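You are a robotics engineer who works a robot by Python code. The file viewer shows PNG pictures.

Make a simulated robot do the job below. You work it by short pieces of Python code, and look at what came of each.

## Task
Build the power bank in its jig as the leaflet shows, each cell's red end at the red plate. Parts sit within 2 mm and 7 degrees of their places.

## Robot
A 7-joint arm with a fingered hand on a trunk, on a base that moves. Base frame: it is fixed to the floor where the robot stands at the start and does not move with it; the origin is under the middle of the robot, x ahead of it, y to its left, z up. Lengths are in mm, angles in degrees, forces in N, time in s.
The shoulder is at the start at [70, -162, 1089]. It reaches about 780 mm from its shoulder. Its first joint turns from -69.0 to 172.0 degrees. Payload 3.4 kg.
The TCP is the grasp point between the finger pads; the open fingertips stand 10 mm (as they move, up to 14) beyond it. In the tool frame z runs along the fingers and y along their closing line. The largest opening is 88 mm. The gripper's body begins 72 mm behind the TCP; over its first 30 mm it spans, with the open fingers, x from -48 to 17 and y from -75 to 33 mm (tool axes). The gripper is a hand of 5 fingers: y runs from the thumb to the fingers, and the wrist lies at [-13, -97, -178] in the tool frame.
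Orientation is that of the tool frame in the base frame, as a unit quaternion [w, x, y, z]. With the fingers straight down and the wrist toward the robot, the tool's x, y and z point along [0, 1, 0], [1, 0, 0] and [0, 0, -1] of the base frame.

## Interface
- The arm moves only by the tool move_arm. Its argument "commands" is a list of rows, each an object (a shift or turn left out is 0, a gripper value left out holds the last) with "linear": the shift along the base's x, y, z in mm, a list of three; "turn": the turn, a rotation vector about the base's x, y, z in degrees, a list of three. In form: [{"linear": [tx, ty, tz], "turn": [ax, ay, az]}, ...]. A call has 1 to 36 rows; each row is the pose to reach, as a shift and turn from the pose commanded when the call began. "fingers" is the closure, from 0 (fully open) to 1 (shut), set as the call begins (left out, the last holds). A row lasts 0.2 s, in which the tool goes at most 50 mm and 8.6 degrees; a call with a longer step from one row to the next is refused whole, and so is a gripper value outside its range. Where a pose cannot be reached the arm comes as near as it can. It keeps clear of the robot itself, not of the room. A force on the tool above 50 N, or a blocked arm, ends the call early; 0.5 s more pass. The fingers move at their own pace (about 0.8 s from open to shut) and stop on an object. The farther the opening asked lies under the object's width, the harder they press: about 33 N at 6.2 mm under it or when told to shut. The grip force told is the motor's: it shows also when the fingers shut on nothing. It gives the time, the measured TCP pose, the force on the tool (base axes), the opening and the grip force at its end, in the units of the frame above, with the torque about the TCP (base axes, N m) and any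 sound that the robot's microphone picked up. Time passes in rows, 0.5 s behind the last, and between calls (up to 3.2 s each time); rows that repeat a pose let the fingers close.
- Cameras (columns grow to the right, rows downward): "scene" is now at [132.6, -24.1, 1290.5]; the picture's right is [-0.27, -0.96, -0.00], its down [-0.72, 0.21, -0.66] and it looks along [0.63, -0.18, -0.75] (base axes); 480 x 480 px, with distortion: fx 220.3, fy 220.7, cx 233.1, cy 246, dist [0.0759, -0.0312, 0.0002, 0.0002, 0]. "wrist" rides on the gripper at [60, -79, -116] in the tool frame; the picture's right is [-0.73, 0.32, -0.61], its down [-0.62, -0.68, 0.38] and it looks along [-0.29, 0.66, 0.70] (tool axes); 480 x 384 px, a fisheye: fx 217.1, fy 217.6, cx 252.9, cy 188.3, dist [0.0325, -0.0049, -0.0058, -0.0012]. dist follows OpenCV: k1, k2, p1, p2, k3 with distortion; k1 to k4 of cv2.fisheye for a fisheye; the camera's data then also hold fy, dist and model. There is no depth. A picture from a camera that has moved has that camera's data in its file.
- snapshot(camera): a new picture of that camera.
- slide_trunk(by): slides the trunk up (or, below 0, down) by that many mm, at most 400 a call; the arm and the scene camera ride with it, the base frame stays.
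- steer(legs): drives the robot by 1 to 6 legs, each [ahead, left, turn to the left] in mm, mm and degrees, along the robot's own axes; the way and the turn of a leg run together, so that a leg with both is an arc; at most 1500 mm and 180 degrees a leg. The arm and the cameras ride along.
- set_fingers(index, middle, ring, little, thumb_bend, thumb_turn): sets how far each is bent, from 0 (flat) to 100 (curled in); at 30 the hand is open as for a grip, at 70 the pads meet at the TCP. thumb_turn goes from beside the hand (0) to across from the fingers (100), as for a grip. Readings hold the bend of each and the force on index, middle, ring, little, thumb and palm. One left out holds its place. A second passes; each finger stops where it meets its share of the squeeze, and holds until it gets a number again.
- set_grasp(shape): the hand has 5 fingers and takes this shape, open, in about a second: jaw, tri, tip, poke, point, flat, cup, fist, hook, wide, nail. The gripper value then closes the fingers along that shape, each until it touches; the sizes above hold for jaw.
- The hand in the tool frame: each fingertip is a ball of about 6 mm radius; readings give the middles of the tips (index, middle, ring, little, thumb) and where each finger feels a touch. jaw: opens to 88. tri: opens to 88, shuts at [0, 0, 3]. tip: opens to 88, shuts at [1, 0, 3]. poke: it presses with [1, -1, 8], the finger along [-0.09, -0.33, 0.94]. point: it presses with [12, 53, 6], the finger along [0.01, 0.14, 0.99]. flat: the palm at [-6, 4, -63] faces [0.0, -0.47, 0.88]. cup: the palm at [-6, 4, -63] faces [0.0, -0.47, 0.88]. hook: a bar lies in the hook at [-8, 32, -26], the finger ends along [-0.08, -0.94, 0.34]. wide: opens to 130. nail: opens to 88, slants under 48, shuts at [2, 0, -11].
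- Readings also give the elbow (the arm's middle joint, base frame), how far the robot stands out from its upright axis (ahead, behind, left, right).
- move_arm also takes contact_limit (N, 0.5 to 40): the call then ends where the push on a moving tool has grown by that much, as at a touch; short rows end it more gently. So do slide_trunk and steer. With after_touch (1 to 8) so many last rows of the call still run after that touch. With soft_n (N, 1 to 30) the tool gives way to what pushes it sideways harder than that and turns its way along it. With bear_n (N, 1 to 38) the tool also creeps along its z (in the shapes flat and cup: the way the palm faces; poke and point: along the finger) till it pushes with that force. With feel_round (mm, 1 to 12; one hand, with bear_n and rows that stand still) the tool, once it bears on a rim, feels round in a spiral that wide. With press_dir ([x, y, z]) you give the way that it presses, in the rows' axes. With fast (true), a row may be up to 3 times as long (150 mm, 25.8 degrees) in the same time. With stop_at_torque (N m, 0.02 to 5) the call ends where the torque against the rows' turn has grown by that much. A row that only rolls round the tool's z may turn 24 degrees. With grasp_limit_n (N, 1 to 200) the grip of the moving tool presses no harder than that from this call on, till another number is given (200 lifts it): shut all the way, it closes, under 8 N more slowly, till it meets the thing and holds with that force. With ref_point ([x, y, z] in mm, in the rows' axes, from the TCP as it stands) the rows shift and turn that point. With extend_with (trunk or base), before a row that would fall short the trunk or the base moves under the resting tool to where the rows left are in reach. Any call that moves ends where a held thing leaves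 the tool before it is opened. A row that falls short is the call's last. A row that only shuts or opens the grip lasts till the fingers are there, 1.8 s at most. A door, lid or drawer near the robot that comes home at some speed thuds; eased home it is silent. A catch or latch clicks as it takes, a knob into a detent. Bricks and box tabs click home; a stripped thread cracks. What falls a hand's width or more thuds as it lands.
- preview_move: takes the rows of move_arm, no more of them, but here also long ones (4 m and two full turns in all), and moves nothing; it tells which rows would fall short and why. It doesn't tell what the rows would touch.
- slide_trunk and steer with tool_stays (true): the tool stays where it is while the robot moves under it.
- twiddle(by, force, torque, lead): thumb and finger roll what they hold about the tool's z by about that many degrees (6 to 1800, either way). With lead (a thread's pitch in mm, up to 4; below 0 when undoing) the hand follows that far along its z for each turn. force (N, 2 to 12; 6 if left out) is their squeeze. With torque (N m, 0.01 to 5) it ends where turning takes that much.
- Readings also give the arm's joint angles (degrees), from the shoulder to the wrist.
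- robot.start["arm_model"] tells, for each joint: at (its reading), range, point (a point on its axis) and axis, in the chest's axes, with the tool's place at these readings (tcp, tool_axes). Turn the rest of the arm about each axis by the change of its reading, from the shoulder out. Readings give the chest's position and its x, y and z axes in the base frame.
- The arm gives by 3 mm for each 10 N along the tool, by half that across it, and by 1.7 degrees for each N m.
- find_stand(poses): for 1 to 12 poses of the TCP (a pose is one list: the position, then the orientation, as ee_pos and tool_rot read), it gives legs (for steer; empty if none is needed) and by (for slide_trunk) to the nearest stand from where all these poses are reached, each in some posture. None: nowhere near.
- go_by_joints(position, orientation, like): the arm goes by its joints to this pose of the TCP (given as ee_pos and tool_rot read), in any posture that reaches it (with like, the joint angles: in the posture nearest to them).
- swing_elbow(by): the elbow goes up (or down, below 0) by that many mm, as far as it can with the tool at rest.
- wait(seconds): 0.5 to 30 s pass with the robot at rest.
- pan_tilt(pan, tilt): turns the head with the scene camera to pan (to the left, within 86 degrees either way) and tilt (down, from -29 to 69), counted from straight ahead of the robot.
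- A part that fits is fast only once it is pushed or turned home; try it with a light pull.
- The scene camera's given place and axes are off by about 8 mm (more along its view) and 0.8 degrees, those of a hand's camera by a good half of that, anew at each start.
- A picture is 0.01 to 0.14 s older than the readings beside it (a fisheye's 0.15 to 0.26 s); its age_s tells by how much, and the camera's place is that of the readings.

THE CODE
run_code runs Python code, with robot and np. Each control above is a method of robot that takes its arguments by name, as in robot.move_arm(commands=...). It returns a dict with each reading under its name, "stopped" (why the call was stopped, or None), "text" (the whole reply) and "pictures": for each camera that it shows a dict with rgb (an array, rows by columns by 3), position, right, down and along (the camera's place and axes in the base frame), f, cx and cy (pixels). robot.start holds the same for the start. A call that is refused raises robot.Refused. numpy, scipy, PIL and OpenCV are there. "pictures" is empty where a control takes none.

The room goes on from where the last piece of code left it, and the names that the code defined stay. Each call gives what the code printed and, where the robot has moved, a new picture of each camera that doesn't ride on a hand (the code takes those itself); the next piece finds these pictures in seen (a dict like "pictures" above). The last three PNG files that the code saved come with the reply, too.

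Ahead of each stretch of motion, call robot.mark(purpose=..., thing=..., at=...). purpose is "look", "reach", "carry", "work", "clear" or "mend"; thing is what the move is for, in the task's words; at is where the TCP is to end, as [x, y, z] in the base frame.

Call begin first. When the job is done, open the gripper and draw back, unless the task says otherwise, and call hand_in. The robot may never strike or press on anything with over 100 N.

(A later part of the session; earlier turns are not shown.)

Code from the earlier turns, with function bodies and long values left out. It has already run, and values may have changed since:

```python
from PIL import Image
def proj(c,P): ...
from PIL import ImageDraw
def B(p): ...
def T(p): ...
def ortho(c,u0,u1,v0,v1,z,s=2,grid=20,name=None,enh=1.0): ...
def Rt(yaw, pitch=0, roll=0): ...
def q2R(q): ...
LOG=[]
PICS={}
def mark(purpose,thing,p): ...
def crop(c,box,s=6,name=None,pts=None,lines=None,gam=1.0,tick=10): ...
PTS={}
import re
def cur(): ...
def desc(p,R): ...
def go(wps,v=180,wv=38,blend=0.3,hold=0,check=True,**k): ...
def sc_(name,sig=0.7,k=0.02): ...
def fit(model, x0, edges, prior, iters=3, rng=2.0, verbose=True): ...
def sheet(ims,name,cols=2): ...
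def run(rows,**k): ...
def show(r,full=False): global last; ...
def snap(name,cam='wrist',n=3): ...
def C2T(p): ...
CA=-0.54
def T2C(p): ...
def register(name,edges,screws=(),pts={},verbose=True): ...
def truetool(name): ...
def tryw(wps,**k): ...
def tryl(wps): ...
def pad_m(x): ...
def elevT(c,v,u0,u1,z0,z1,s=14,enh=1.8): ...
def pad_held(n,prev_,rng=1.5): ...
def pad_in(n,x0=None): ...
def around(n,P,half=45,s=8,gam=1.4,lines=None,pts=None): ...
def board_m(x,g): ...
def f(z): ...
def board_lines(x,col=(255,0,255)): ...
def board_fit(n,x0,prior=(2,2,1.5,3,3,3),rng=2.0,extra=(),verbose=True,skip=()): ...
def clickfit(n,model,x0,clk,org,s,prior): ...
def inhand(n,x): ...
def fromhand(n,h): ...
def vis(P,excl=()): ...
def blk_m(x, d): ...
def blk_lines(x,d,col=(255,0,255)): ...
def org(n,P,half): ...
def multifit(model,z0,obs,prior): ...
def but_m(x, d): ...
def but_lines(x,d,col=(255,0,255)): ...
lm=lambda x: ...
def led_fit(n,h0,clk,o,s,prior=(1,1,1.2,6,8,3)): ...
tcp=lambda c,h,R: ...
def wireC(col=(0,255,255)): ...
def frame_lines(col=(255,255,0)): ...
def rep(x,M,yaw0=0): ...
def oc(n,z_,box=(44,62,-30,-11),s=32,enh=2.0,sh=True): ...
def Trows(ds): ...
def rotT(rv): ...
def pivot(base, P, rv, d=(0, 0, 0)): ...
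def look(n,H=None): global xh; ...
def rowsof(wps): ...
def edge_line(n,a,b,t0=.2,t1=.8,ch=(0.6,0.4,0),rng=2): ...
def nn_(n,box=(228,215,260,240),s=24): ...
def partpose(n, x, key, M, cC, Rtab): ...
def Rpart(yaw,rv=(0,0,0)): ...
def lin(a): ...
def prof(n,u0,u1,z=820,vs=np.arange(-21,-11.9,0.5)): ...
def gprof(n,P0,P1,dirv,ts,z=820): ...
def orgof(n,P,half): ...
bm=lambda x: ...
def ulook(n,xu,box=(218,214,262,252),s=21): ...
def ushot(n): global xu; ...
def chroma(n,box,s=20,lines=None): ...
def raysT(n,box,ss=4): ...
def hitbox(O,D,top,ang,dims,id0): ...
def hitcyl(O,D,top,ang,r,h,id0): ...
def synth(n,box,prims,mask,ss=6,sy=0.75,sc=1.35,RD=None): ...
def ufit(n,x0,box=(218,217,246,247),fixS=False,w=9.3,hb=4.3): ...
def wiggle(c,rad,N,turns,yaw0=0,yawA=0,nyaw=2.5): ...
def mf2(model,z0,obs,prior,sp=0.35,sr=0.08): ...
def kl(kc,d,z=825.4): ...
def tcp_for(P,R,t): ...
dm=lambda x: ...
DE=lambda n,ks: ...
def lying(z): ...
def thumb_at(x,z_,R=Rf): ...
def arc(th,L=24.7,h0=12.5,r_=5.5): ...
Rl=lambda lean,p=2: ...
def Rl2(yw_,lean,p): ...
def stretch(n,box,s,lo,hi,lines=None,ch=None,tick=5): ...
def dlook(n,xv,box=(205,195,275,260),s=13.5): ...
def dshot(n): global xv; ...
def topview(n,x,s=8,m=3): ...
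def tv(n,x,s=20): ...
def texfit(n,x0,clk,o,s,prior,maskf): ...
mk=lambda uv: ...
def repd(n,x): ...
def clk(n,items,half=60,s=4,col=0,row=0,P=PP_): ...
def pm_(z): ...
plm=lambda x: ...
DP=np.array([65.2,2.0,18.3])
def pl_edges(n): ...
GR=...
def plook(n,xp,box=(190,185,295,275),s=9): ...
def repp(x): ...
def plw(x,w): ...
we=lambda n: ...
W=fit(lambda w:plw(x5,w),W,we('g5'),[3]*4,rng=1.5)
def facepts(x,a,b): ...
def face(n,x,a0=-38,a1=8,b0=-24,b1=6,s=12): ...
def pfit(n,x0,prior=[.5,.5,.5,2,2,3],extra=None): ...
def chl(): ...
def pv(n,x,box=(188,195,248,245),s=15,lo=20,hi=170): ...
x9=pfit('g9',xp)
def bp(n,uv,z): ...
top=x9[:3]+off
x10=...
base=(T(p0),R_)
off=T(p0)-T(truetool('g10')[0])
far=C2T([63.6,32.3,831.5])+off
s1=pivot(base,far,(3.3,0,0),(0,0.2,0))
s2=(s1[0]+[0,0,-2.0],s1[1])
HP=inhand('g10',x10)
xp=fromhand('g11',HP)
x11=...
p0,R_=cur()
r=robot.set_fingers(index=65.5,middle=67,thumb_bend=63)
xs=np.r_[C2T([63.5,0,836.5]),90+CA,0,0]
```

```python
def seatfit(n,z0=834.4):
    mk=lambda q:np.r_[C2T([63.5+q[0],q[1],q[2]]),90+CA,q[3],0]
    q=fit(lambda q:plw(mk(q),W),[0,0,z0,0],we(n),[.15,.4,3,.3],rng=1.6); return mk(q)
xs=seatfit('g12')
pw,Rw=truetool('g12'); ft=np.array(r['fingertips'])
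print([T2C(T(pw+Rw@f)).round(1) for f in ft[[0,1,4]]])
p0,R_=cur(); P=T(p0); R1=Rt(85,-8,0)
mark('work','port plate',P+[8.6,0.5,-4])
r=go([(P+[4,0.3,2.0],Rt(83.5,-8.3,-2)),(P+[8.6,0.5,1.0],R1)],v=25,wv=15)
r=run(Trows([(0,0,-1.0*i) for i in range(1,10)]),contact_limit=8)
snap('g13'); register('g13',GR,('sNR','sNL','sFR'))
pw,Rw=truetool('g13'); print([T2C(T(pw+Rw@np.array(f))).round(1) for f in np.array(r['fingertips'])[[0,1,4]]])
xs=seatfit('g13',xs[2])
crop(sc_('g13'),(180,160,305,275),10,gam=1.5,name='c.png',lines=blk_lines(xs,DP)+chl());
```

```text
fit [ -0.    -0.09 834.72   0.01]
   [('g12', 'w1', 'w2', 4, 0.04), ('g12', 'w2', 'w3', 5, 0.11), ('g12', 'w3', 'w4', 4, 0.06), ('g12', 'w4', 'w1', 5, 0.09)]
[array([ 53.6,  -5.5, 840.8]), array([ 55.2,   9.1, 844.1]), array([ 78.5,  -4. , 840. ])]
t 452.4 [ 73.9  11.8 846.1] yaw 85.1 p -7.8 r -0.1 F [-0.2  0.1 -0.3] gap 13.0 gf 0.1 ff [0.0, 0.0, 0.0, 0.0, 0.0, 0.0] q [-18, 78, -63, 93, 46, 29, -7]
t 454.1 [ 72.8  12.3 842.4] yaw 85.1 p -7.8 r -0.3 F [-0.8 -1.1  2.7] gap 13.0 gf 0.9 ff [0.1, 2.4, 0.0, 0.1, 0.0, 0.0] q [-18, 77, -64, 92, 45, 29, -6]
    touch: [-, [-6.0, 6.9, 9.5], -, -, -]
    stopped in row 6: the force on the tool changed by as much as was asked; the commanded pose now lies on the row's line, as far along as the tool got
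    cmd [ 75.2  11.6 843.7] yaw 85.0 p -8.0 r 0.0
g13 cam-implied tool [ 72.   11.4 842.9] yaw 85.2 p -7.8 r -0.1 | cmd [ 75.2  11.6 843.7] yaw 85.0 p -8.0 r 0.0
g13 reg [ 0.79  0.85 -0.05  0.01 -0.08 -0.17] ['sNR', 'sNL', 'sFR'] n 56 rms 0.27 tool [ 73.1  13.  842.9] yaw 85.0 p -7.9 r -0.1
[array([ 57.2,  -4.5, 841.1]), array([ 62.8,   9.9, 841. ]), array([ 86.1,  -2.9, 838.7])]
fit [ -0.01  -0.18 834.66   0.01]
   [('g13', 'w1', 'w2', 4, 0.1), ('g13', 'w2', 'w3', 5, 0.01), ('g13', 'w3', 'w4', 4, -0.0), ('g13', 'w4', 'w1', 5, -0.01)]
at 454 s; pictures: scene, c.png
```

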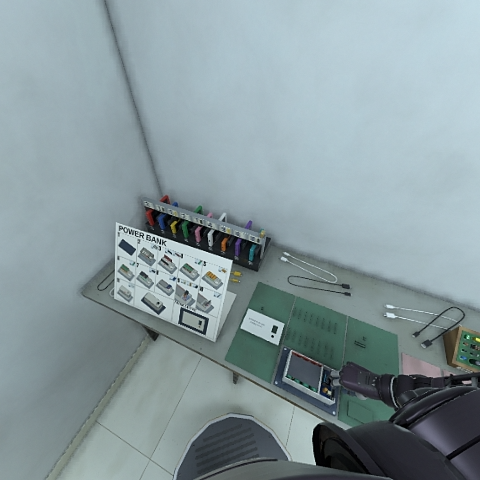

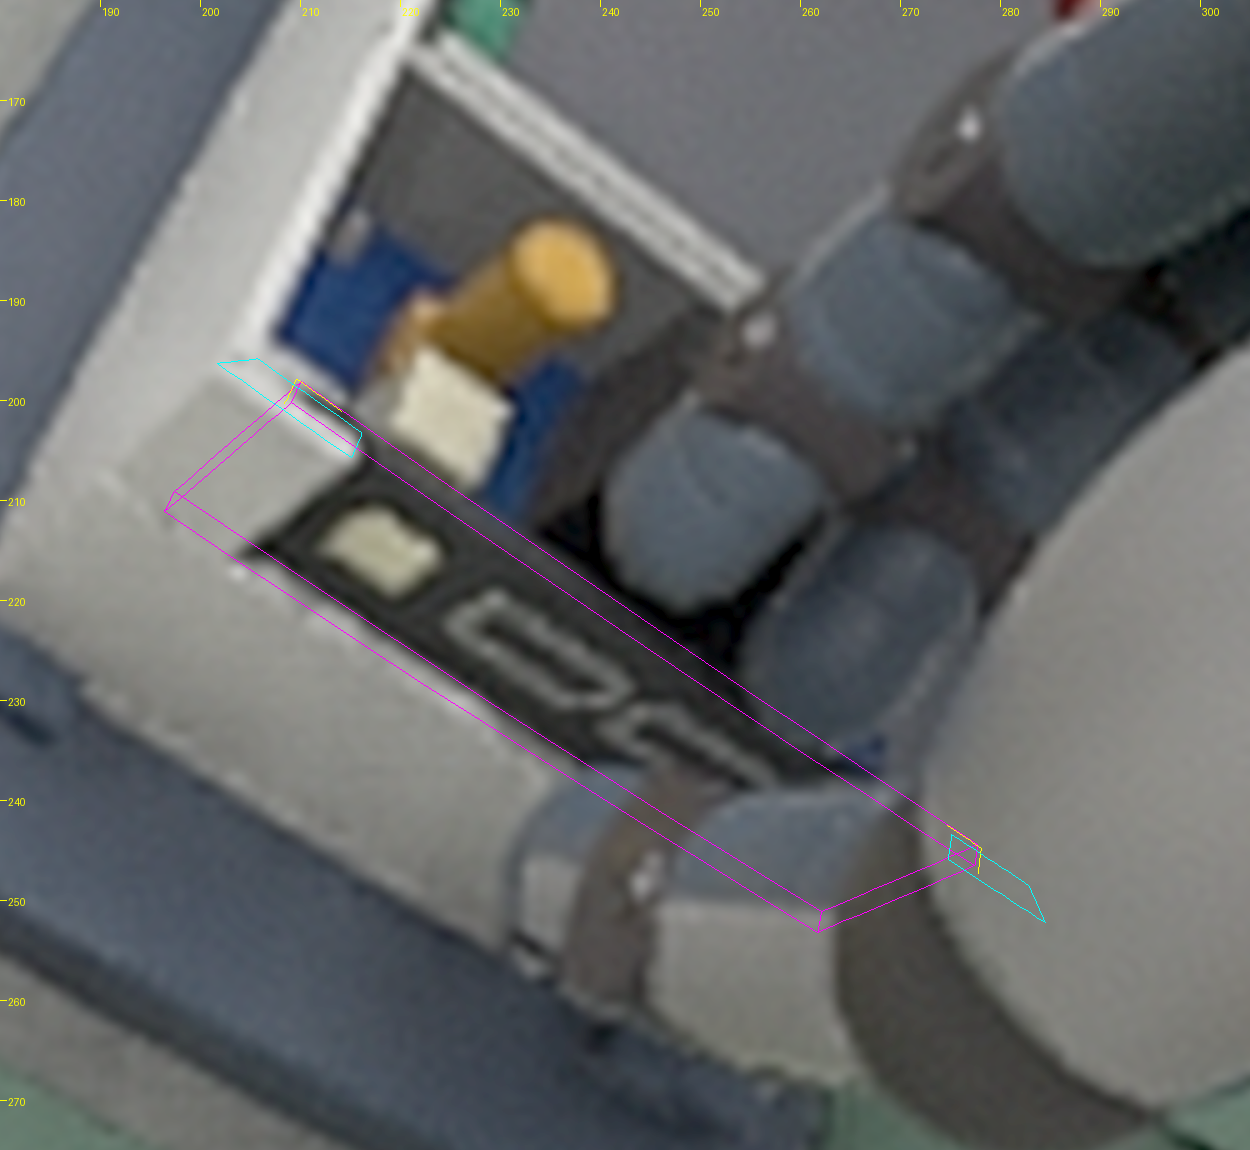

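```python
print({k:np.round(PTS[k],1).tolist() for k in PTS if k.startswith('l')})
print(list(PICS))
ims=[ortho(sc_(n),-260,-80,45,165,793.3,s=5,grid=20) for n in ['u4','u6','f2','sg6']]
sheet(ims,'a.png',2)
```

```text
{'lFL': [-235.3, 145.3, 793.3], 'lFR': [-100.7, 143.7, 793.8], 'lH': [-126.9, 85.2, 793.3], 'lNL': [-235.8, 66.5, 791.5], 'lNR': [-101.2, 65.1, 792.6], 'led': [-215.5, 207.1, 795.4]}
['l1', 'l2', 's2', 'w0', 's0', 'c1', 'c2', 'c3', 'c4', 'c5', 'c6', 'c7', 'c8', 'k1', 'k2', 'k3', 'k4', 'k5', 'k6', 'k7', 'k8', 'k9', 'k10', 'r1', 'r2', 'r3', 'r4', 'r5', 'r6', 'r7', 'r8', 'r9', 'r10', 'r11', 'r12', 'a1', 'a2', 'a3', 'a4', 'a5', 'a6', 'a7', 'pD', 'gD', 'hD', 'dD', 'oD', 'pA', 'gA', 'hA', 'dA', 'oA', 'pB', 'gB', 'hB', 'dB', 'oB', 'sp1', 'sp2', 'sp3', 'sp4', 'sp5', 'sp6', 'sp7', 'sp8', 'pG', 'gG', 'hG', 'dG', 'oG', 'pH', 'gH', 'hH', 'dH', 'oH', 'pF', 'gF', 'hF', 'dF', 'oF', 'pE', 'gE', 'hE', 'dE', 'oE', 's3', 'pd1', 'pd2', 'pd3', 's4', 'pd4', 'pd5', 'pd6', 'pd7', 'pd8', 'pd9', 'pd10', 'pd11', 'pd12', 'pd13', 'pd14', 'pd15', 'pd16', 'pd17', 'pd18', 'pd19', 't0', 'b1', 'b2', 'b3', 'b4', 'b5', 'b6', 'b7', 'b8', 'b9', 's5', 'e1', 'e2', 'e3', 'e4', 'e5', 'e6', 'e7', 'e8', 'e9', 'e10', 'e11', 'e12', 'e13', 'e14', 'e15', 'e16', 'e17', 'e18', 'f1', 'u1', 'u2', 'u3', 'u4', 'u5', 'u6', 'u7', 'u8', 'u9', 'f2', 'f3', 'f4', 'v1', 'v2', 'v3', 'v4', 'v5', 'v6', 'v7', 'v8', 'v9', 'v10', 'v11', 'v12', 'v13', 'v14', 'v15', 'v16', 'v17', 'v18', 'v19', 'v20', 'v21', 'g1', 'g2', 'g3', 'g4', 'g5', 'g6', 'sg6', 'g7', 'g8', 'g9', 'g10', 'g11', 'g12', 'g13']
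at 454 s; pictures: a.png
```

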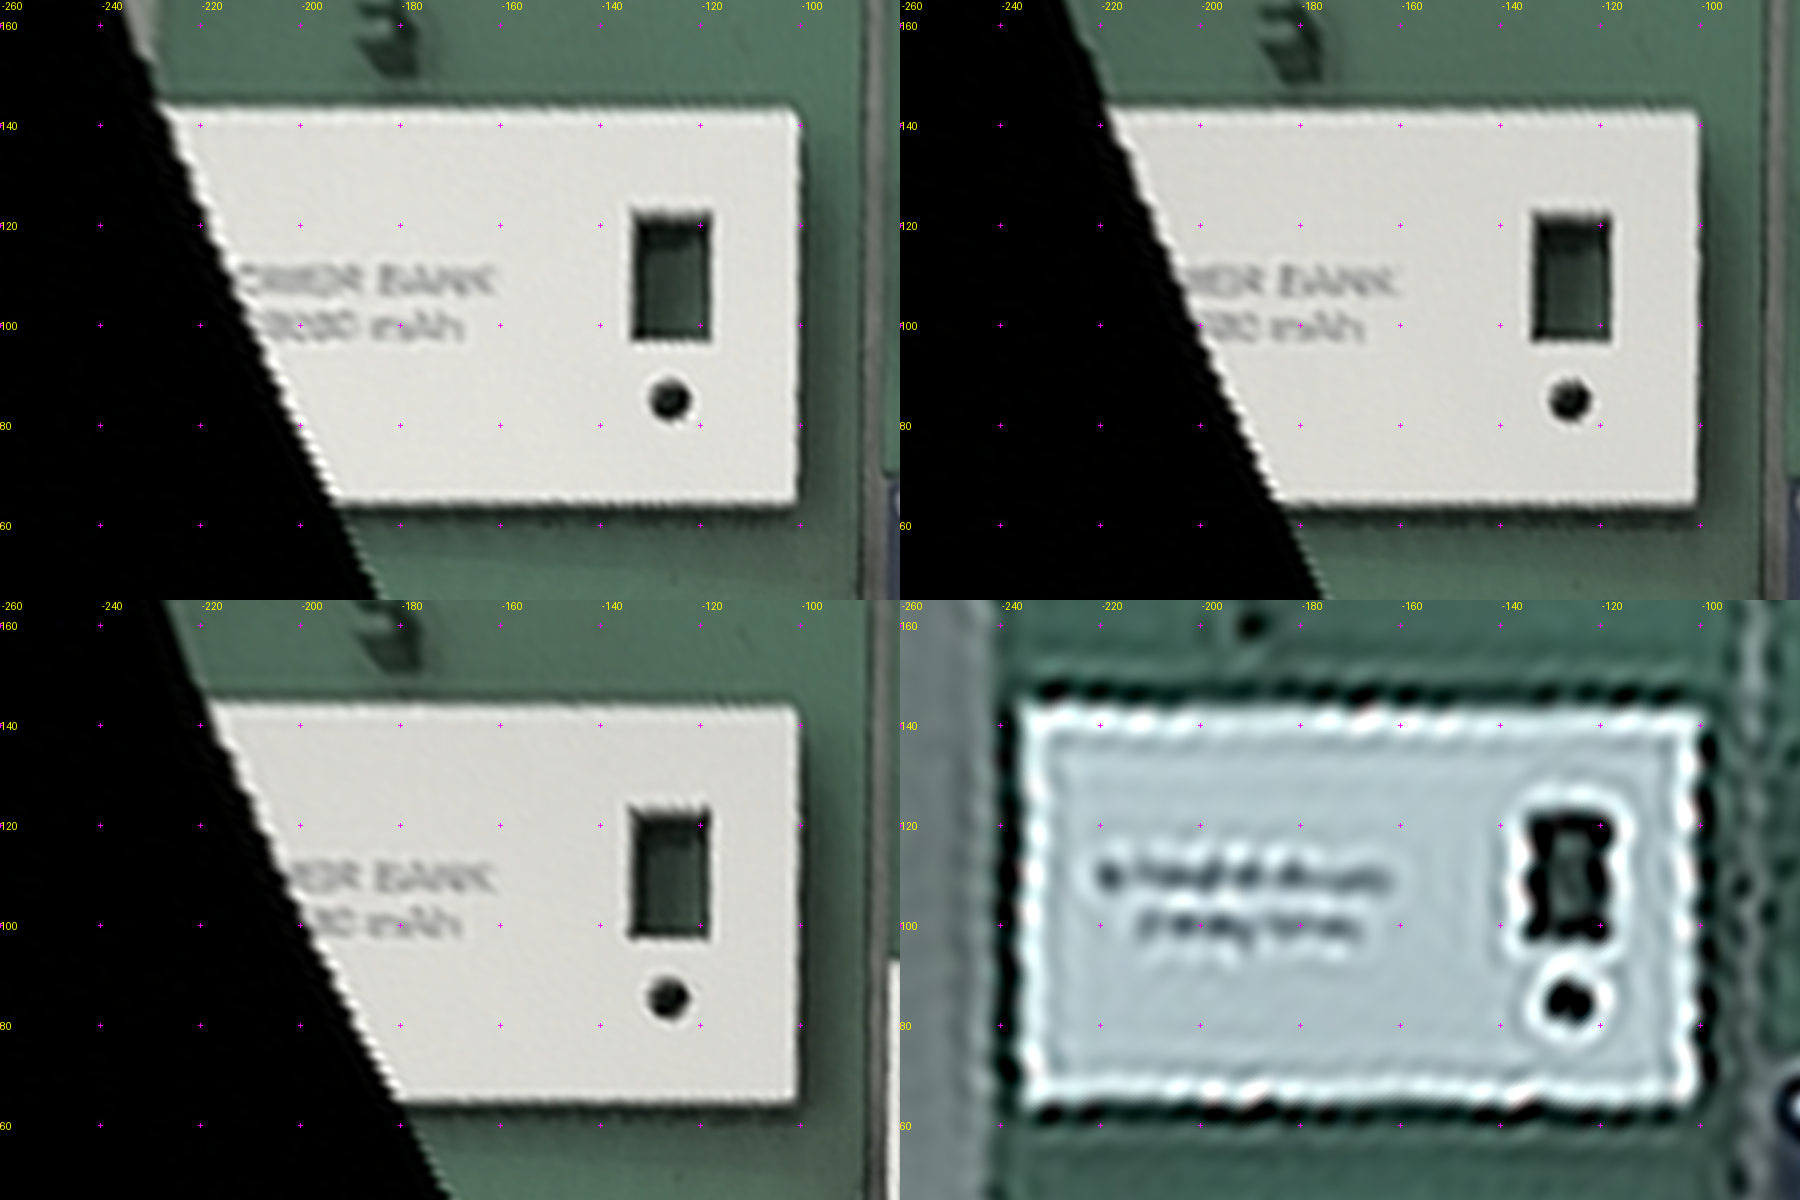

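```python
LC=np.array([-168.3,104.7,793.])
res=[]
for n in PICS:
    try:
        c=sc_(n); cp=T(c['position']); d=cp-LC; uv=proj(c,B(np.array([PTS[k] for k in ('lNL','lNR','lFR','lFL')])))
        inside=((uv[:,0]>0)&(uv[:,0]<480)&(uv[:,1]>0)&(uv[:,1]<384)).sum()
        res.append((round(np.linalg.norm(d)),n,cp.round(0).tolist(),int(inside)))
    except Exception as e: pass
for x in sorted(res)[:30]: print(x)
names=[x[1] for x in sorted(res)[:12]]
ims=[]
for n in names:
    im=Image.fromarray(PICS[n]['rgb']); ImageDraw.Draw(im).text((5,5),n,fill=(255,0,0)); ims.append(im)
sheet(ims,'a.png',4)
```

```text
(133, 'u3', [-223.0, 115.0, 914.0], 3)
(134, 'u2', [-222.0, 116.0, 915.0], 3)
(142, 'e2', [-137.0, 168.0, 916.0], 3)
(142, 'e3', [-139.0, 168.0, 916.0], 3)
(149, 'gB', [-105.0, 177.0, 907.0], 2)
(150, 'u1', [-224.0, 118.0, 931.0], 3)
(159, 'e1', [-138.0, 169.0, 935.0], 3)
(160, 'r2', [-248.0, 92.0, 931.0], 3)
(169, 'e4', [-138.0, 165.0, 948.0], 4)
(172, 'pB', [-105.0, 177.0, 936.0], 2)
(184, 'r1', [-248.0, 94.0, 958.0], 3)
(199, 'gE', [-143.0, 265.0, 909.0], 2)
(210, 'gG', [-79.0, 263.0, 897.0], 0)
(213, 'gA', [6.0, 60.0, 906.0], 4)
(214, 'e12', [-18.0, 63.0, 939.0], 2)
(215, 'e13', [-18.0, 65.0, 941.0], 2)
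(215, 'pE', [-144.0, 262.0, 937.0], 2)
(217, 'r12', [-91.0, -40.0, 936.0], 4)
(218, 'e7', [-22.0, 50.0, 945.0], 2)
(218, 'e8', [-22.0, 49.0, 944.0], 2)
(218, 'e9', [-22.0, 49.0, 945.0], 2)
(219, 'r11', [-90.0, -41.0, 936.0], 4)
(221, 'e6', [-20.0, 50.0, 947.0], 2)
(225, 'e10', [-7.0, 65.0, 945.0], 2)
(225, 'e11', [-8.0, 63.0, 946.0], 2)
(225, 'e17', [-2.0, 71.0, 941.0], 1)
(225, 'e18', [-2.0, 71.0, 941.0], 1)
(226, 'pG', [-78.0, 264.0, 926.0], 0)
(230, 'pA', [7.0, 60.0, 936.0], 4)
(232, 'e15', [11.0, 85.0, 938.0], 1)
at 454 s; pictures: a.png
```

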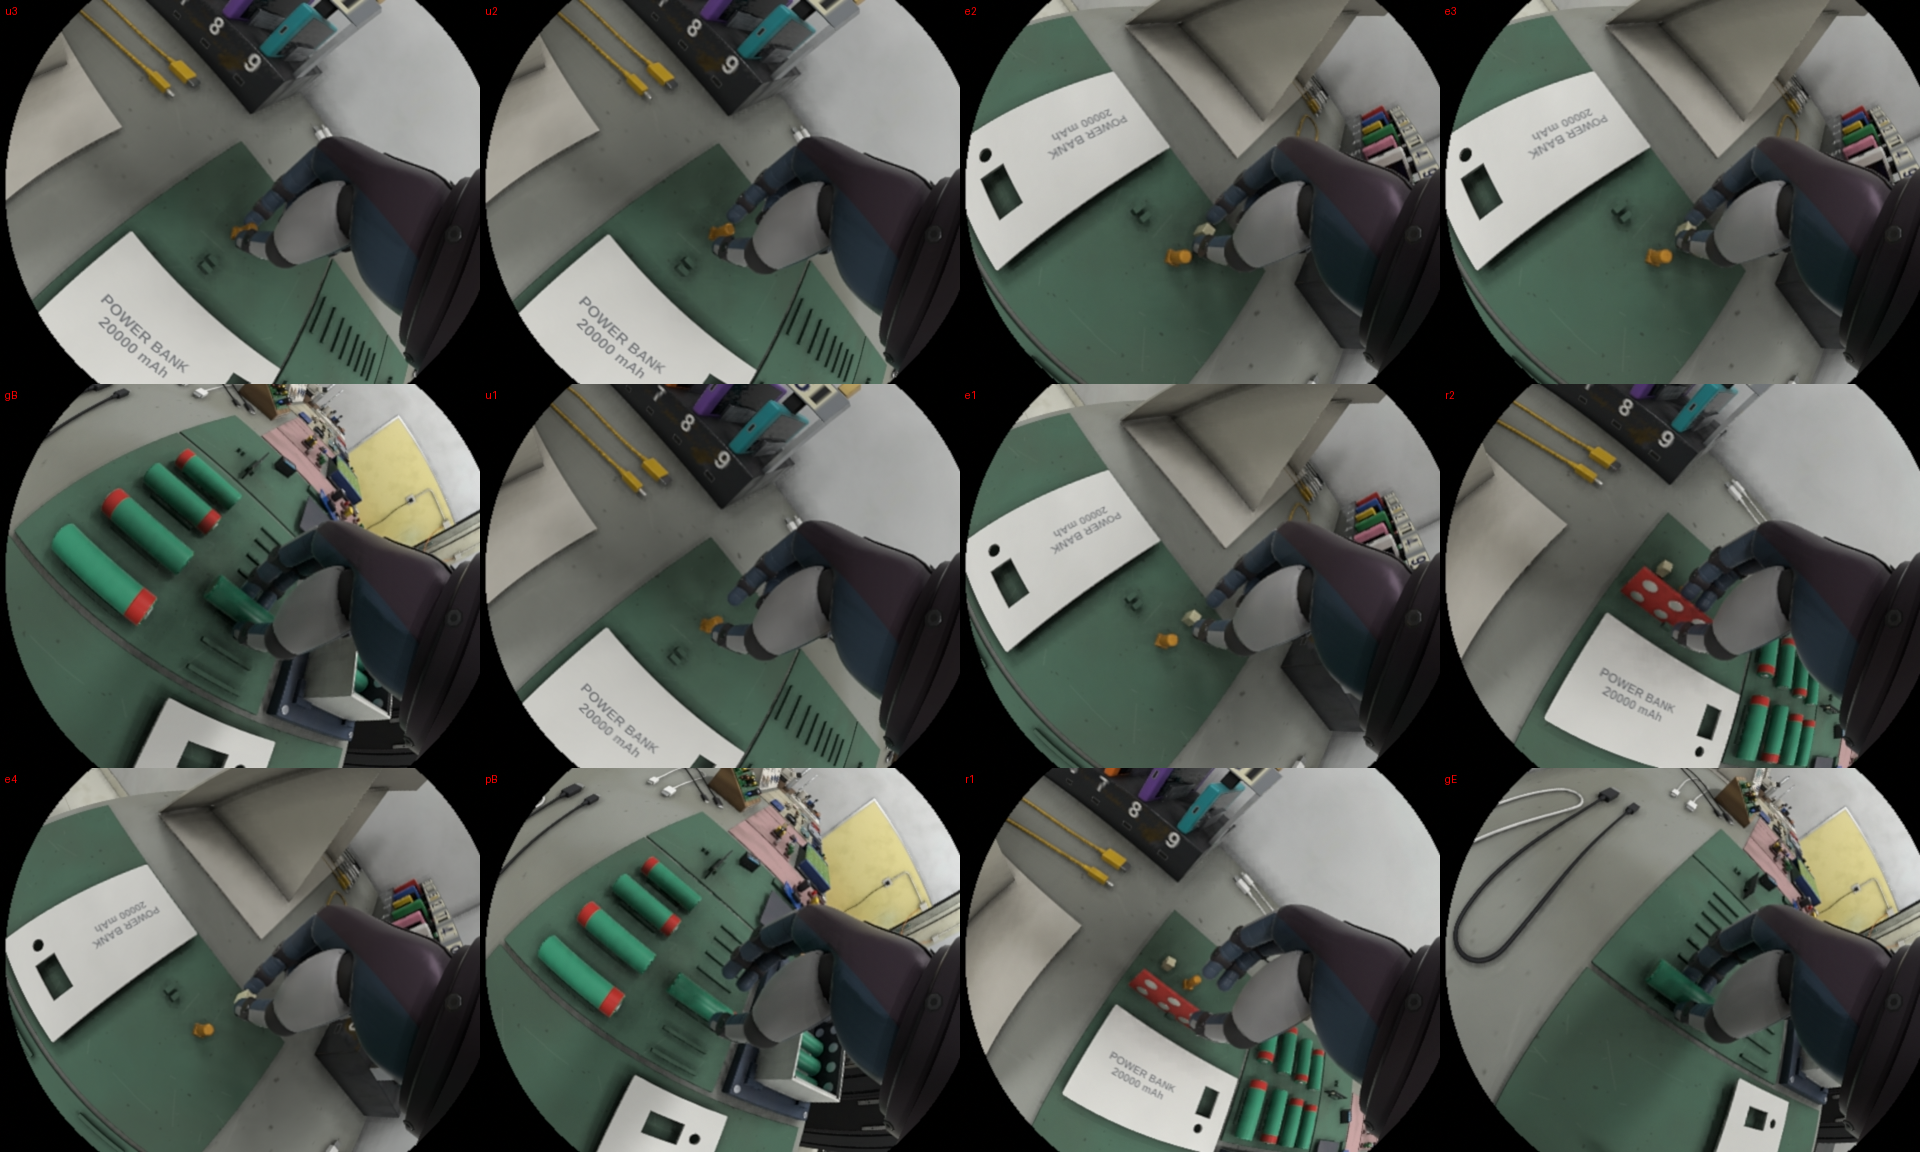

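```python
ims=[around('gA',[-105,105,792],55,8,gam=1.8),around('r12',[-130,70,792],55,8,gam=1.8),around('gB',[-115,125,792],55,8,gam=1.8),around('gE',[-125,130,792],55,8,gam=1.8)]
sheet(ims,'a.png',2)
ims=[]
for n in ['l1','l2']:
    im=Image.fromarray(PICS[n]['rgb']).resize((960,768),Image.LANCZOS); ims.append(im)
sheet(ims,'b.png',2)
```

```text
at 454 s; pictures: a.png, b.png
```

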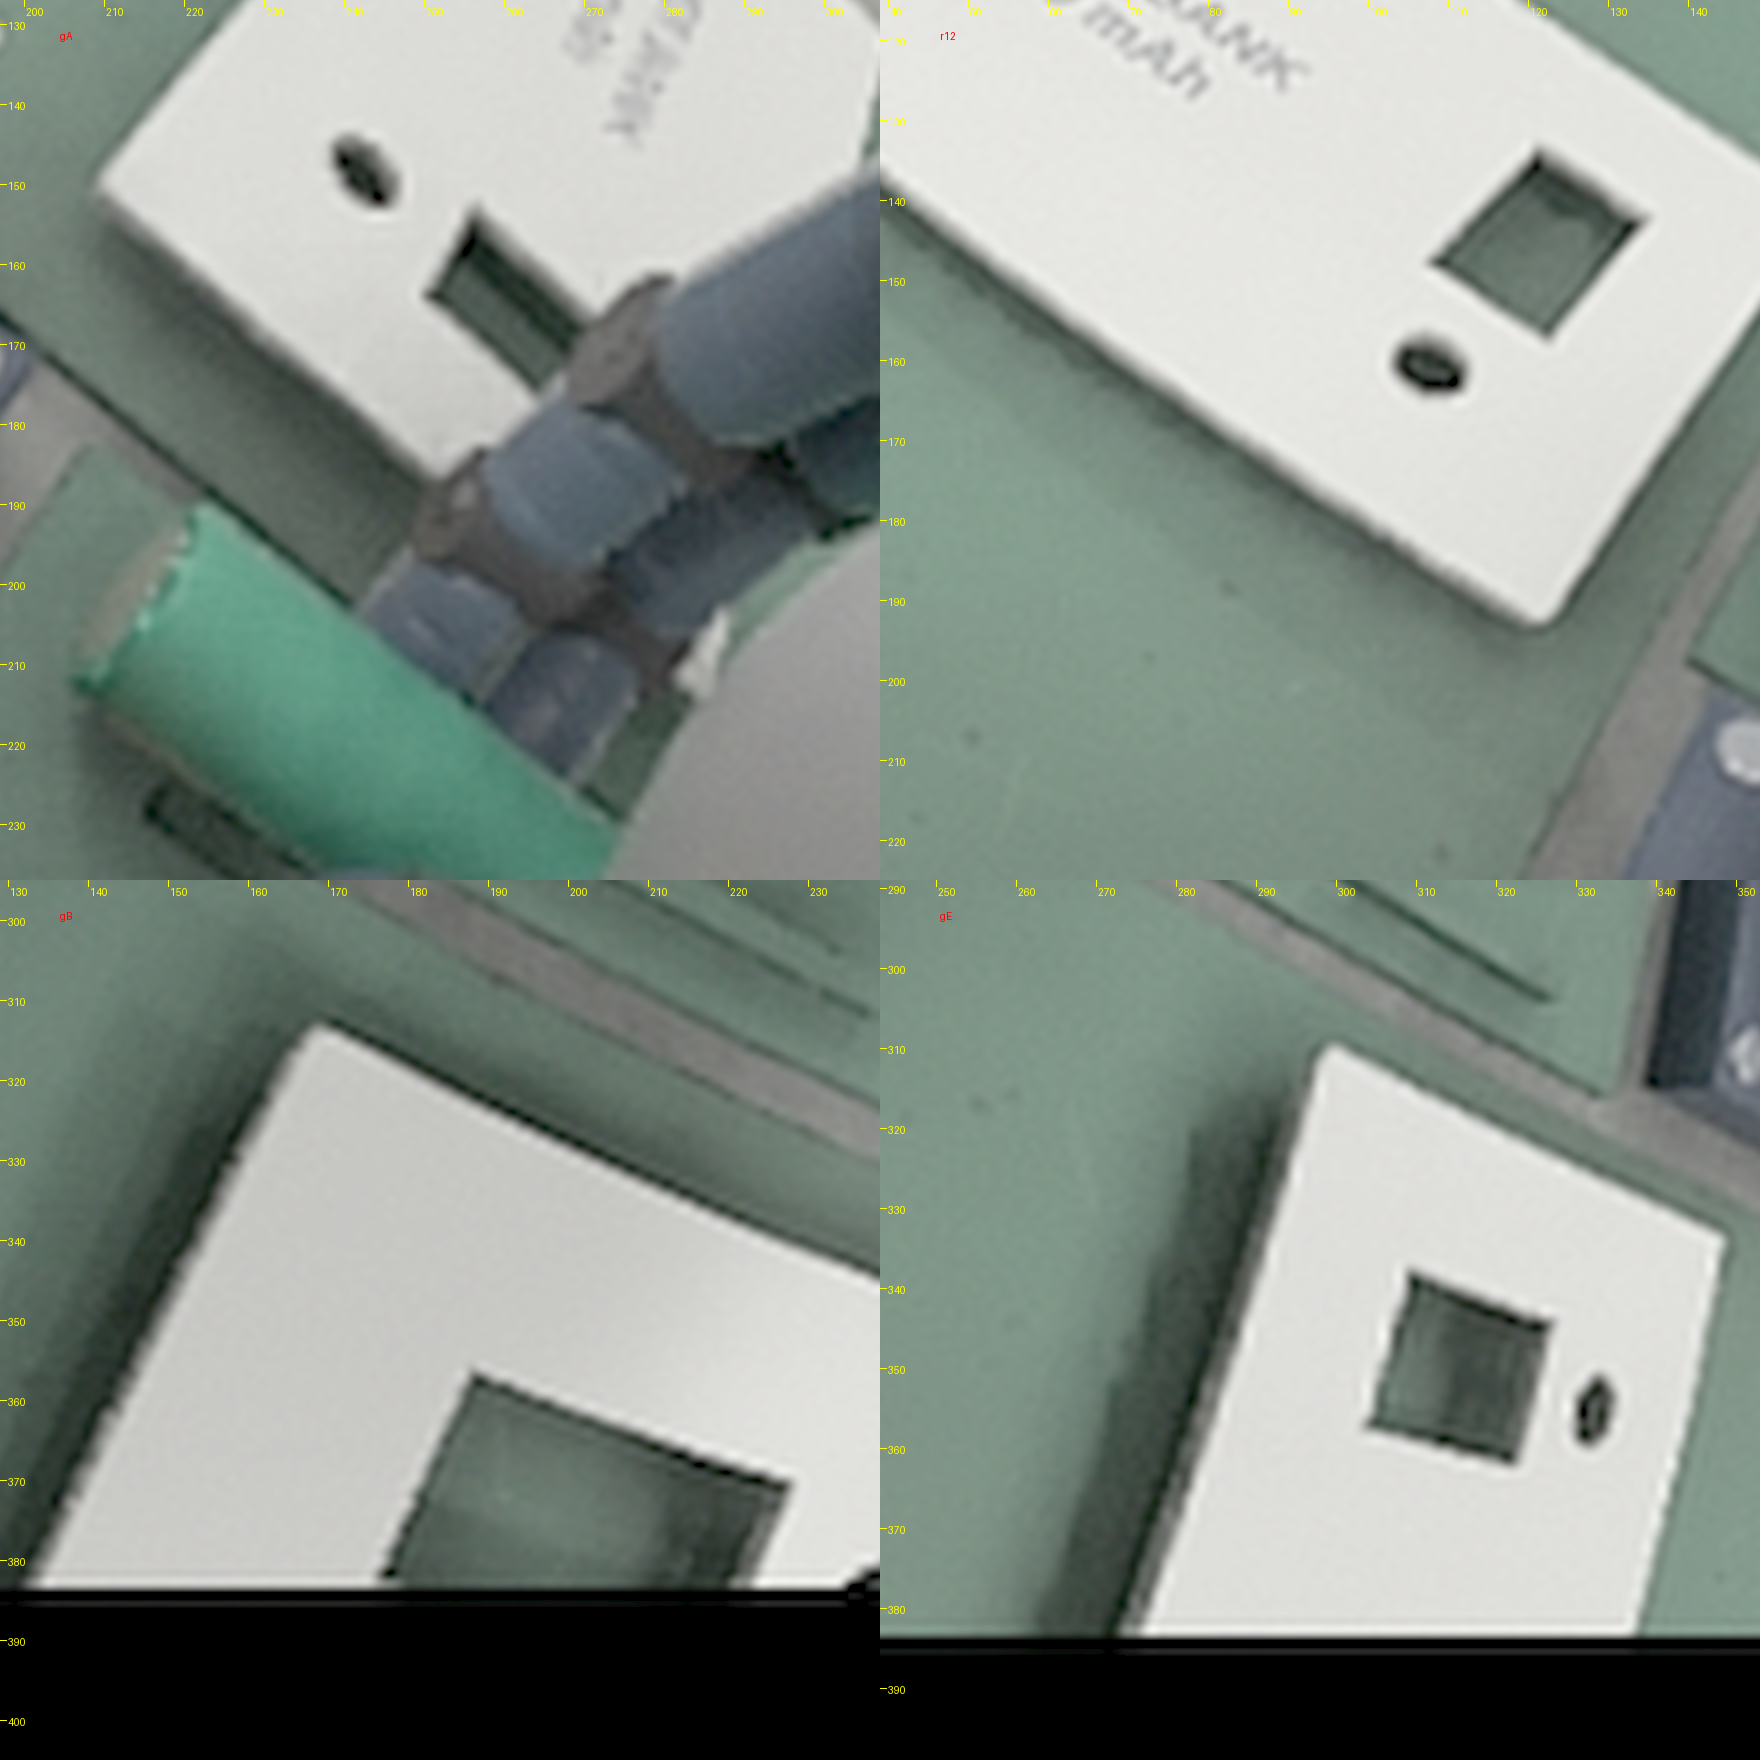

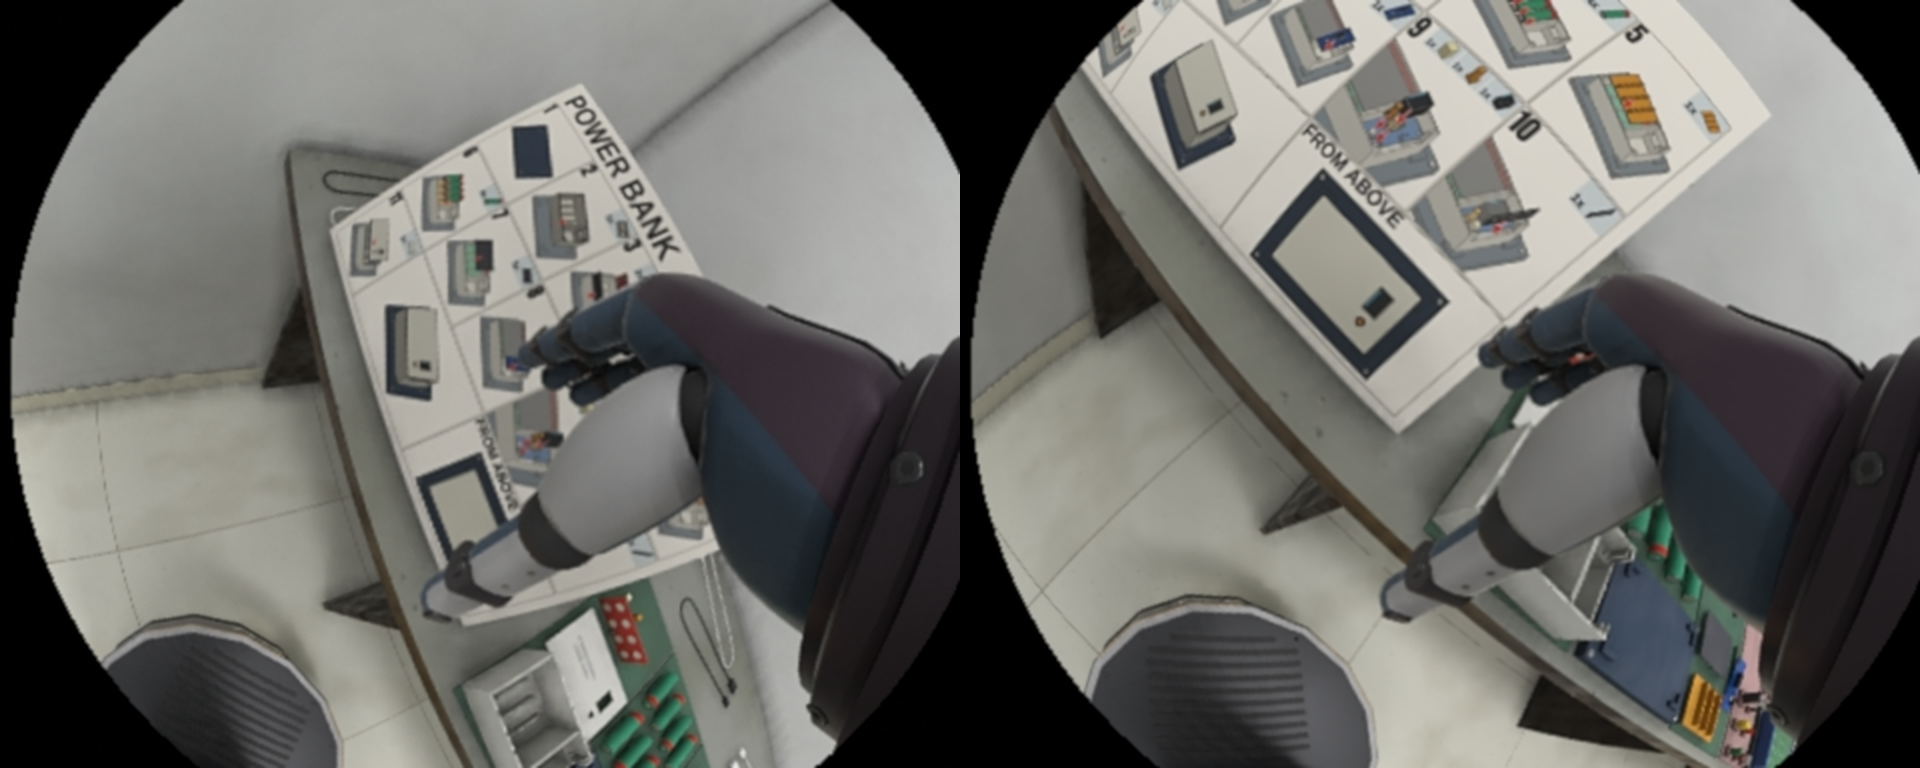

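```python
for t in LOG:
    m=re.search(r'finger_gap: ([\d.]+)',t)
    if m and 55<float(m.group(1)):
        d=dict(l.split(': ',1) for l in t.split('\n') if ': ' in l)
        print(d['time'],d['shape'],d['finger_gap'],d['gripper_force'],d['bend'],d['fingertips'],d.get('touch',''),desc(np.array(eval(d['ee_pos'])),q2R(eval(d['tool_rot']))))
```

```text
12.8 jaw 87.5 0.1 [30.0, 30.0, 30.0, 30.0, 30.0, 97.0] [[4.9, 49.0, 2.2], [-8.3, 50.3, 2.8], [-23.4, 50.5, 0.5], [-36.0, 47.5, -16.7], [0.6, -50.1, 0.8]]  [-169.6    1.3  871.1] yaw -2.9 p 0.1 r 0.3
13.7 tri 86.0 0.1 [31.0, 30.0, 92.0, 93.0, 30.0, 97.0] [[7.1, 48.7, 1.2], [-7.2, 49.8, 3.7], [-20.2, -5.9, -42.7], [-31.5, -8.7, -47.1], [0.6, -50.1, 0.8]]  [-170.     1.   871.2] yaw -2.9 p 0.1 r 0.2
14.8 tri 86.0 0.0 [31.0, 30.0, 95.0, 96.0, 30.0, 97.0] [[7.1, 48.7, 1.2], [-7.2, 49.8, 3.7], [-20.9, -6.5, -45.5], [-30.1, -7.2, -52.4], [0.6, -50.1, 0.8]]  [-175.8    1.3  842.1] yaw -2.9 p 0.1 r 0.2
16.6 tri 86.0 0.0 [30.0, 30.0, 95.0, 96.0, 30.0, 97.0] [[7.5, 49.8, 1.9], [-7.2, 49.8, 3.7], [-20.9, -6.5, -45.5], [-30.1, -7.2, -52.4], [0.6, -50.1, 0.8]] [[7.8, 39.5, -10.9], -, -, -, -] [-176.7    0.7  816.6] yaw -2.9 p -0.0 r 0.3
17.5 tri 76.6 13.7 [33.0, 36.0, 96.0, 97.0, 36.0, 98.0] [[6.5, 47.2, 2.6], [-6.8, 43.2, 2.9], [-21.1, -5.9, -47.2], [-30.9, -7.6, -53.8], [-0.6, -44.5, 3.0]] [[8.3, 39.9, -11.1], [-7.5, 38.4, 2.9], -, -, [0.7, -38.9, -11.0]] [-176.9    0.6  817.2] yaw -2.9 p -0.0 r 0.3
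20.3 tri 74.1 13.6 [35.0, 36.0, 100.0, 100.0, 39.0, 98.0] [[6.9, 45.7, 2.7], [-7.1, 42.7, 3.0], [-20.9, -4.7, -54.2], [-31.0, -5.4, -59.1], [0.8, -41.8, 3.5]] [[8.1, 40.2, -11.5], [-6.9, 40.5, 3.0], -, -, [0.8, -37.4, -9.5]] [  2.1  13.1 838.2] yaw -0.5 p -0.2 r 0.0
22.3 tri 73.8 14.0 [34.0, 36.0, 100.0, 100.0, 39.0, 98.0] [[7.1, 45.4, 3.6], [-7.1, 42.7, 3.0], [-21.1, -4.0, -54.9], [-31.0, -5.4, -59.1], [-0.6, -41.9, 3.5]] [[8.2, 40.2, -11.6], [-6.8, 39.7, 2.4], -, -, [1.5, -38.0, -8.6]] [  0.   13.6 827.4] yaw 0.4 p -0.1 r 0.2
24.0 tri 73.8 13.9 [34.0, 36.0, 100.0, 100.0, 39.0, 98.0] [[7.1, 45.4, 3.6], [-7.1, 42.7, 3.0], [-21.1, -4.0, -54.9], [-31.0, -5.4, -59.1], [-0.6, -41.9, 3.5]] [[7.7, 40.4, -11.0], [-7.1, 39.4, 2.7], -, -, [1.2, -38.3, -7.6]] [  1.2  12.9 828. ] yaw 0.4 p -0.1 r 0.2
25.9 tri 74.0 13.8 [34.0, 36.0, 100.0, 100.0, 38.0, 98.0] [[8.4, 46.1, 2.8], [-7.1, 42.7, 3.0], [-21.1, -4.0, -54.9], [-31.0, -5.4, -59.1], [-0.6, -41.9, 3.5]] [[7.8, 39.2, -11.3], [-7.3, 39.9, 3.3], -, -, [0.6, -37.8, -9.3]] [  1.1  13.2 823.8] yaw -0.5 p -0.1 r 0.2
27.2 tri 80.3 0.0 [30.0, 30.0, 97.0, 98.0, 35.0, 97.0] [[7.3, 49.8, 2.3], [-6.7, 49.1, 4.0], [-21.1, -4.9, -48.9], [-31.5, -6.2, -54.2], [0.3, -50.2, 1.1]]  [  1.8  14.9 859.6] yaw -0.7 p 0.4 r 0.1
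143.6 tri 58.5 0.1 [43.0, 44.0, 95.0, 96.0, 44.0, 99.0] [[6.4, 35.0, 4.1], [-6.7, 35.6, 3.8], [-21.7, -5.7, -45.7], [-29.9, -6.0, -51.8], [0.1, -34.5, 3.3]]  [147.   -8.  828.1] yaw 89.8 p -0.2 r -0.1
145.1 tri 58.5 0.1 [43.0, 44.0, 95.0, 96.0, 44.0, 99.0] [[6.4, 35.0, 4.1], [-6.7, 35.6, 3.8], [-21.7, -5.7, -45.7], [-29.9, -6.0, -51.8], [0.1, -34.5, 3.3]]  [148.8  -8.5 801.2] yaw 89.9 p -0.2 r -0.1
222.6 tri 71.6 0.1 [38.0, 38.0, 95.0, 96.0, 37.0, 99.0] [[7.0, 41.0, 3.1], [-7.3, 41.2, 4.3], [-20.4, -6.1, -46.5], [-29.9, -6.9, -52.4], [-0.4, -41.4, 2.8]]  [141.7  70.3 825.8] yaw 179.6 p 0.1 r 0.2
223.7 tri 71.6 0.0 [38.0, 38.0, 95.0, 96.0, 37.0, 99.0] [[7.0, 41.0, 3.1], [-7.3, 41.2, 4.3], [-20.4, -6.1, -46.5], [-29.9, -6.9, -52.4], [-0.4, -41.4, 2.8]] [-, [-9.4, 41.7, 9.6], -, -, -] [142.7  72.1 793.8] yaw 179.5 p 0.3 r 0.0
232.4 tri 79.8 0.0 [32.0, 31.0, 95.0, 96.0, 35.0, 98.0] [[8.3, 47.6, 2.1], [-7.3, 49.1, 2.8], [-20.3, -6.1, -46.4], [-30.6, -6.5, -52.1], [-0.6, -49.6, 0.9]]  [142.8  70.9 796. ] yaw 179.5 p 0.2 r 0.1
233.9 tri 65.8 0.1 [40.0, 40.0, 95.0, 96.0, 40.0, 99.0] [[7.4, 38.5, 3.6], [-7.7, 39.2, 2.9], [-21.1, -6.0, -44.9], [-31.2, -7.2, -51.7], [0.0, -39.3, 3.4]]  [142.2  69.9 793.9] yaw -178.1 p 0.3 r 0.0
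235.7 tri 55.3 2.7 [45.0, 46.0, 98.0, 99.0, 45.0, 99.0] [[8.0, 33.4, 3.2], [-7.9, 33.2, 3.0], [-21.0, -5.0, -50.8], [-29.6, -6.0, -54.8], [0.2, -33.9, 3.2]] [[6.7, 29.5, 2.6], [-7.5, 28.7, 3.3], -, -, [0.2, -28.8, 2.9]] [142.3  72.1 794.7] yaw -178.1 p 0.3 r 0.0
236.9 tri 55.3 2.8 [45.0, 46.0, 98.0, 99.0, 45.0, 99.0] [[8.0, 33.4, 3.2], [-7.9, 33.2, 3.0], [-21.0, -5.0, -50.8], [-29.6, -6.0, -54.8], [0.2, -33.9, 3.2]] [[7.8, 29.3, 3.5], [-7.6, 27.3, 3.1], -, -, [-0.2, -28.8, 3.4]] [139.6  69.9 819.7] yaw -178.1 p 0.3 r 0.2
240.2 tri 55.3 3.0 [45.0, 46.0, 98.0, 99.0, 45.0, 99.0] [[8.0, 33.4, 3.2], [-7.9, 33.2, 3.0], [-21.0, -5.0, -50.8], [-29.6, -6.0, -54.8], [0.2, -33.9, 3.2]] [[6.7, 29.1, 2.4], [-8.1, 27.9, 2.9], -, -, [0.3, -29.2, 3.4]] [-22.5  14.6 856. ] yaw 179.9 p 1.6 r -9.2
241.2 tri 55.3 3.3 [45.0, 46.0, 98.0, 99.0, 45.0, 99.0] [[8.0, 33.4, 3.2], [-7.9, 33.2, 3.0], [-21.0, -5.0, -50.8], [-29.6, -6.0, -54.8], [0.2, -33.9, 3.2]] [[7.2, 29.2, 3.7], [-8.1, 28.5, 2.9], -, -, [0.0, -28.4, 3.2]] [-19.3  15.6 846. ] yaw 179.8 p 1.2 r -8.5
242.2 tri 55.7 3.0 [45.0, 46.0, 98.0, 99.0, 45.0, 99.0] [[8.0, 33.4, 3.2], [-7.9, 33.2, 3.0], [-21.0, -5.0, -50.8], [-29.6, -6.0, -54.8], [0.6, -35.2, 2.8]] [[9.1, 32.5, 7.4], [-8.3, 26.8, 4.0], -, -, [-0.2, -30.0, 2.8]] [-19.9  15.3 845.6] yaw 179.8 p 1.2 r -8.5
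243.9 tri 63.1 0.1 [43.0, 42.0, 98.0, 99.0, 41.0, 99.0] [[6.0, 35.7, 4.5], [-8.3, 36.5, 3.2], [-21.0, -5.0, -50.8], [-29.6, -6.0, -54.8], [-0.6, -38.9, 2.9]] [[11.4, 39.7, 9.2], -, -, -, -] [-18.8  15.9 848.4] yaw 179.8 p 1.1 r -8.3
245.5 tri 63.5 0.0 [41.0, 41.0, 95.0, 97.0, 41.0, 99.0] [[7.5, 38.1, 3.5], [-7.5, 38.4, 2.5], [-20.4, -6.3, -46.8], [-30.8, -7.3, -51.5], [-0.6, -38.9, 2.9]]  [-14.1  15.  870. ] yaw 179.7 p 1.0 r -8.3
255.2 tip 78.7 0.1 [32.0, 91.0, 95.0, 96.0, 35.0, 98.0] [[1.5, 45.3, 2.9], [-8.0, -2.6, -37.0], [-21.5, -6.0, -46.7], [-31.2, -6.9, -52.1], [-0.2, -48.9, 1.7]]  [ -6.3  14.4 868.3] yaw 179.7 p 0.4 r 0.1
427.6 tri 79.2 0.0 [33.0, 34.0, 97.0, 98.0, 35.0, 98.0] [[6.7, 47.1, 2.7], [-8.1, 44.6, 4.1], [-20.5, -6.0, -49.6], [-29.9, -7.2, -52.8], [-0.4, -47.4, 2.2]]  [ 79.6  55.9 894.9] yaw 140.1 p -4.8 r 0.5
at 454 s; pictures: none, as the robot has not moved
```

```python
p0,R_=cur(); P=T(p0)
mark('reach','lid',[-169,104.7,824])
w=[(P+[0,0,10],R_),(np.array([60,18,870.]),Rt(76,-6,0)),(np.array([-10,48,878.]),Rt(45,-3,0))]
print(tryw(w,v=140,wv=38)); print(tryl(w+[(np.array([-110,90,860.]),Rt(10,0,0)),(np.array([-169,104.7,824.]),Rt(-0.6,0,0)),(np.array([-169,104.7,795.]),Rt(-0.6,0,0)),(np.array([-169,104.7,850.]),Rt(-0.6,0,0)),(np.array([1,14,850.]),Rt(-0.6,0,0)),(np.array([1,14,838.]),Rt(-0.6,0,0))]))
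r=go(w,v=140,wv=38)
snap('n1')
Image.fromarray(PICS['n1']['rgb']).resize((1440,1152),Image.LANCZOS).save('b.png')
```

```text
(6, 'every row is in reach')
every row is in reach
t 456.3 [-10.9  48.8 879. ] yaw 45.1 p -2.7 r 0.2 F [0.2 0.4 0.5] gap 13.0 gf 0.1 ff [0.1, 0.0, 0.0, 0.0, 0.0, 0.1] q [-17, 75, -53, 117, 147, 38, -77]
n1 cam-implied tool [-11.7  48.9 877. ] yaw 44.9 p -2.6 r 0.2 | cmd [-10.  48. 878.] yaw 45.0 p -3.0 r 0.0
at 456 s; pictures: scene, b.png
```

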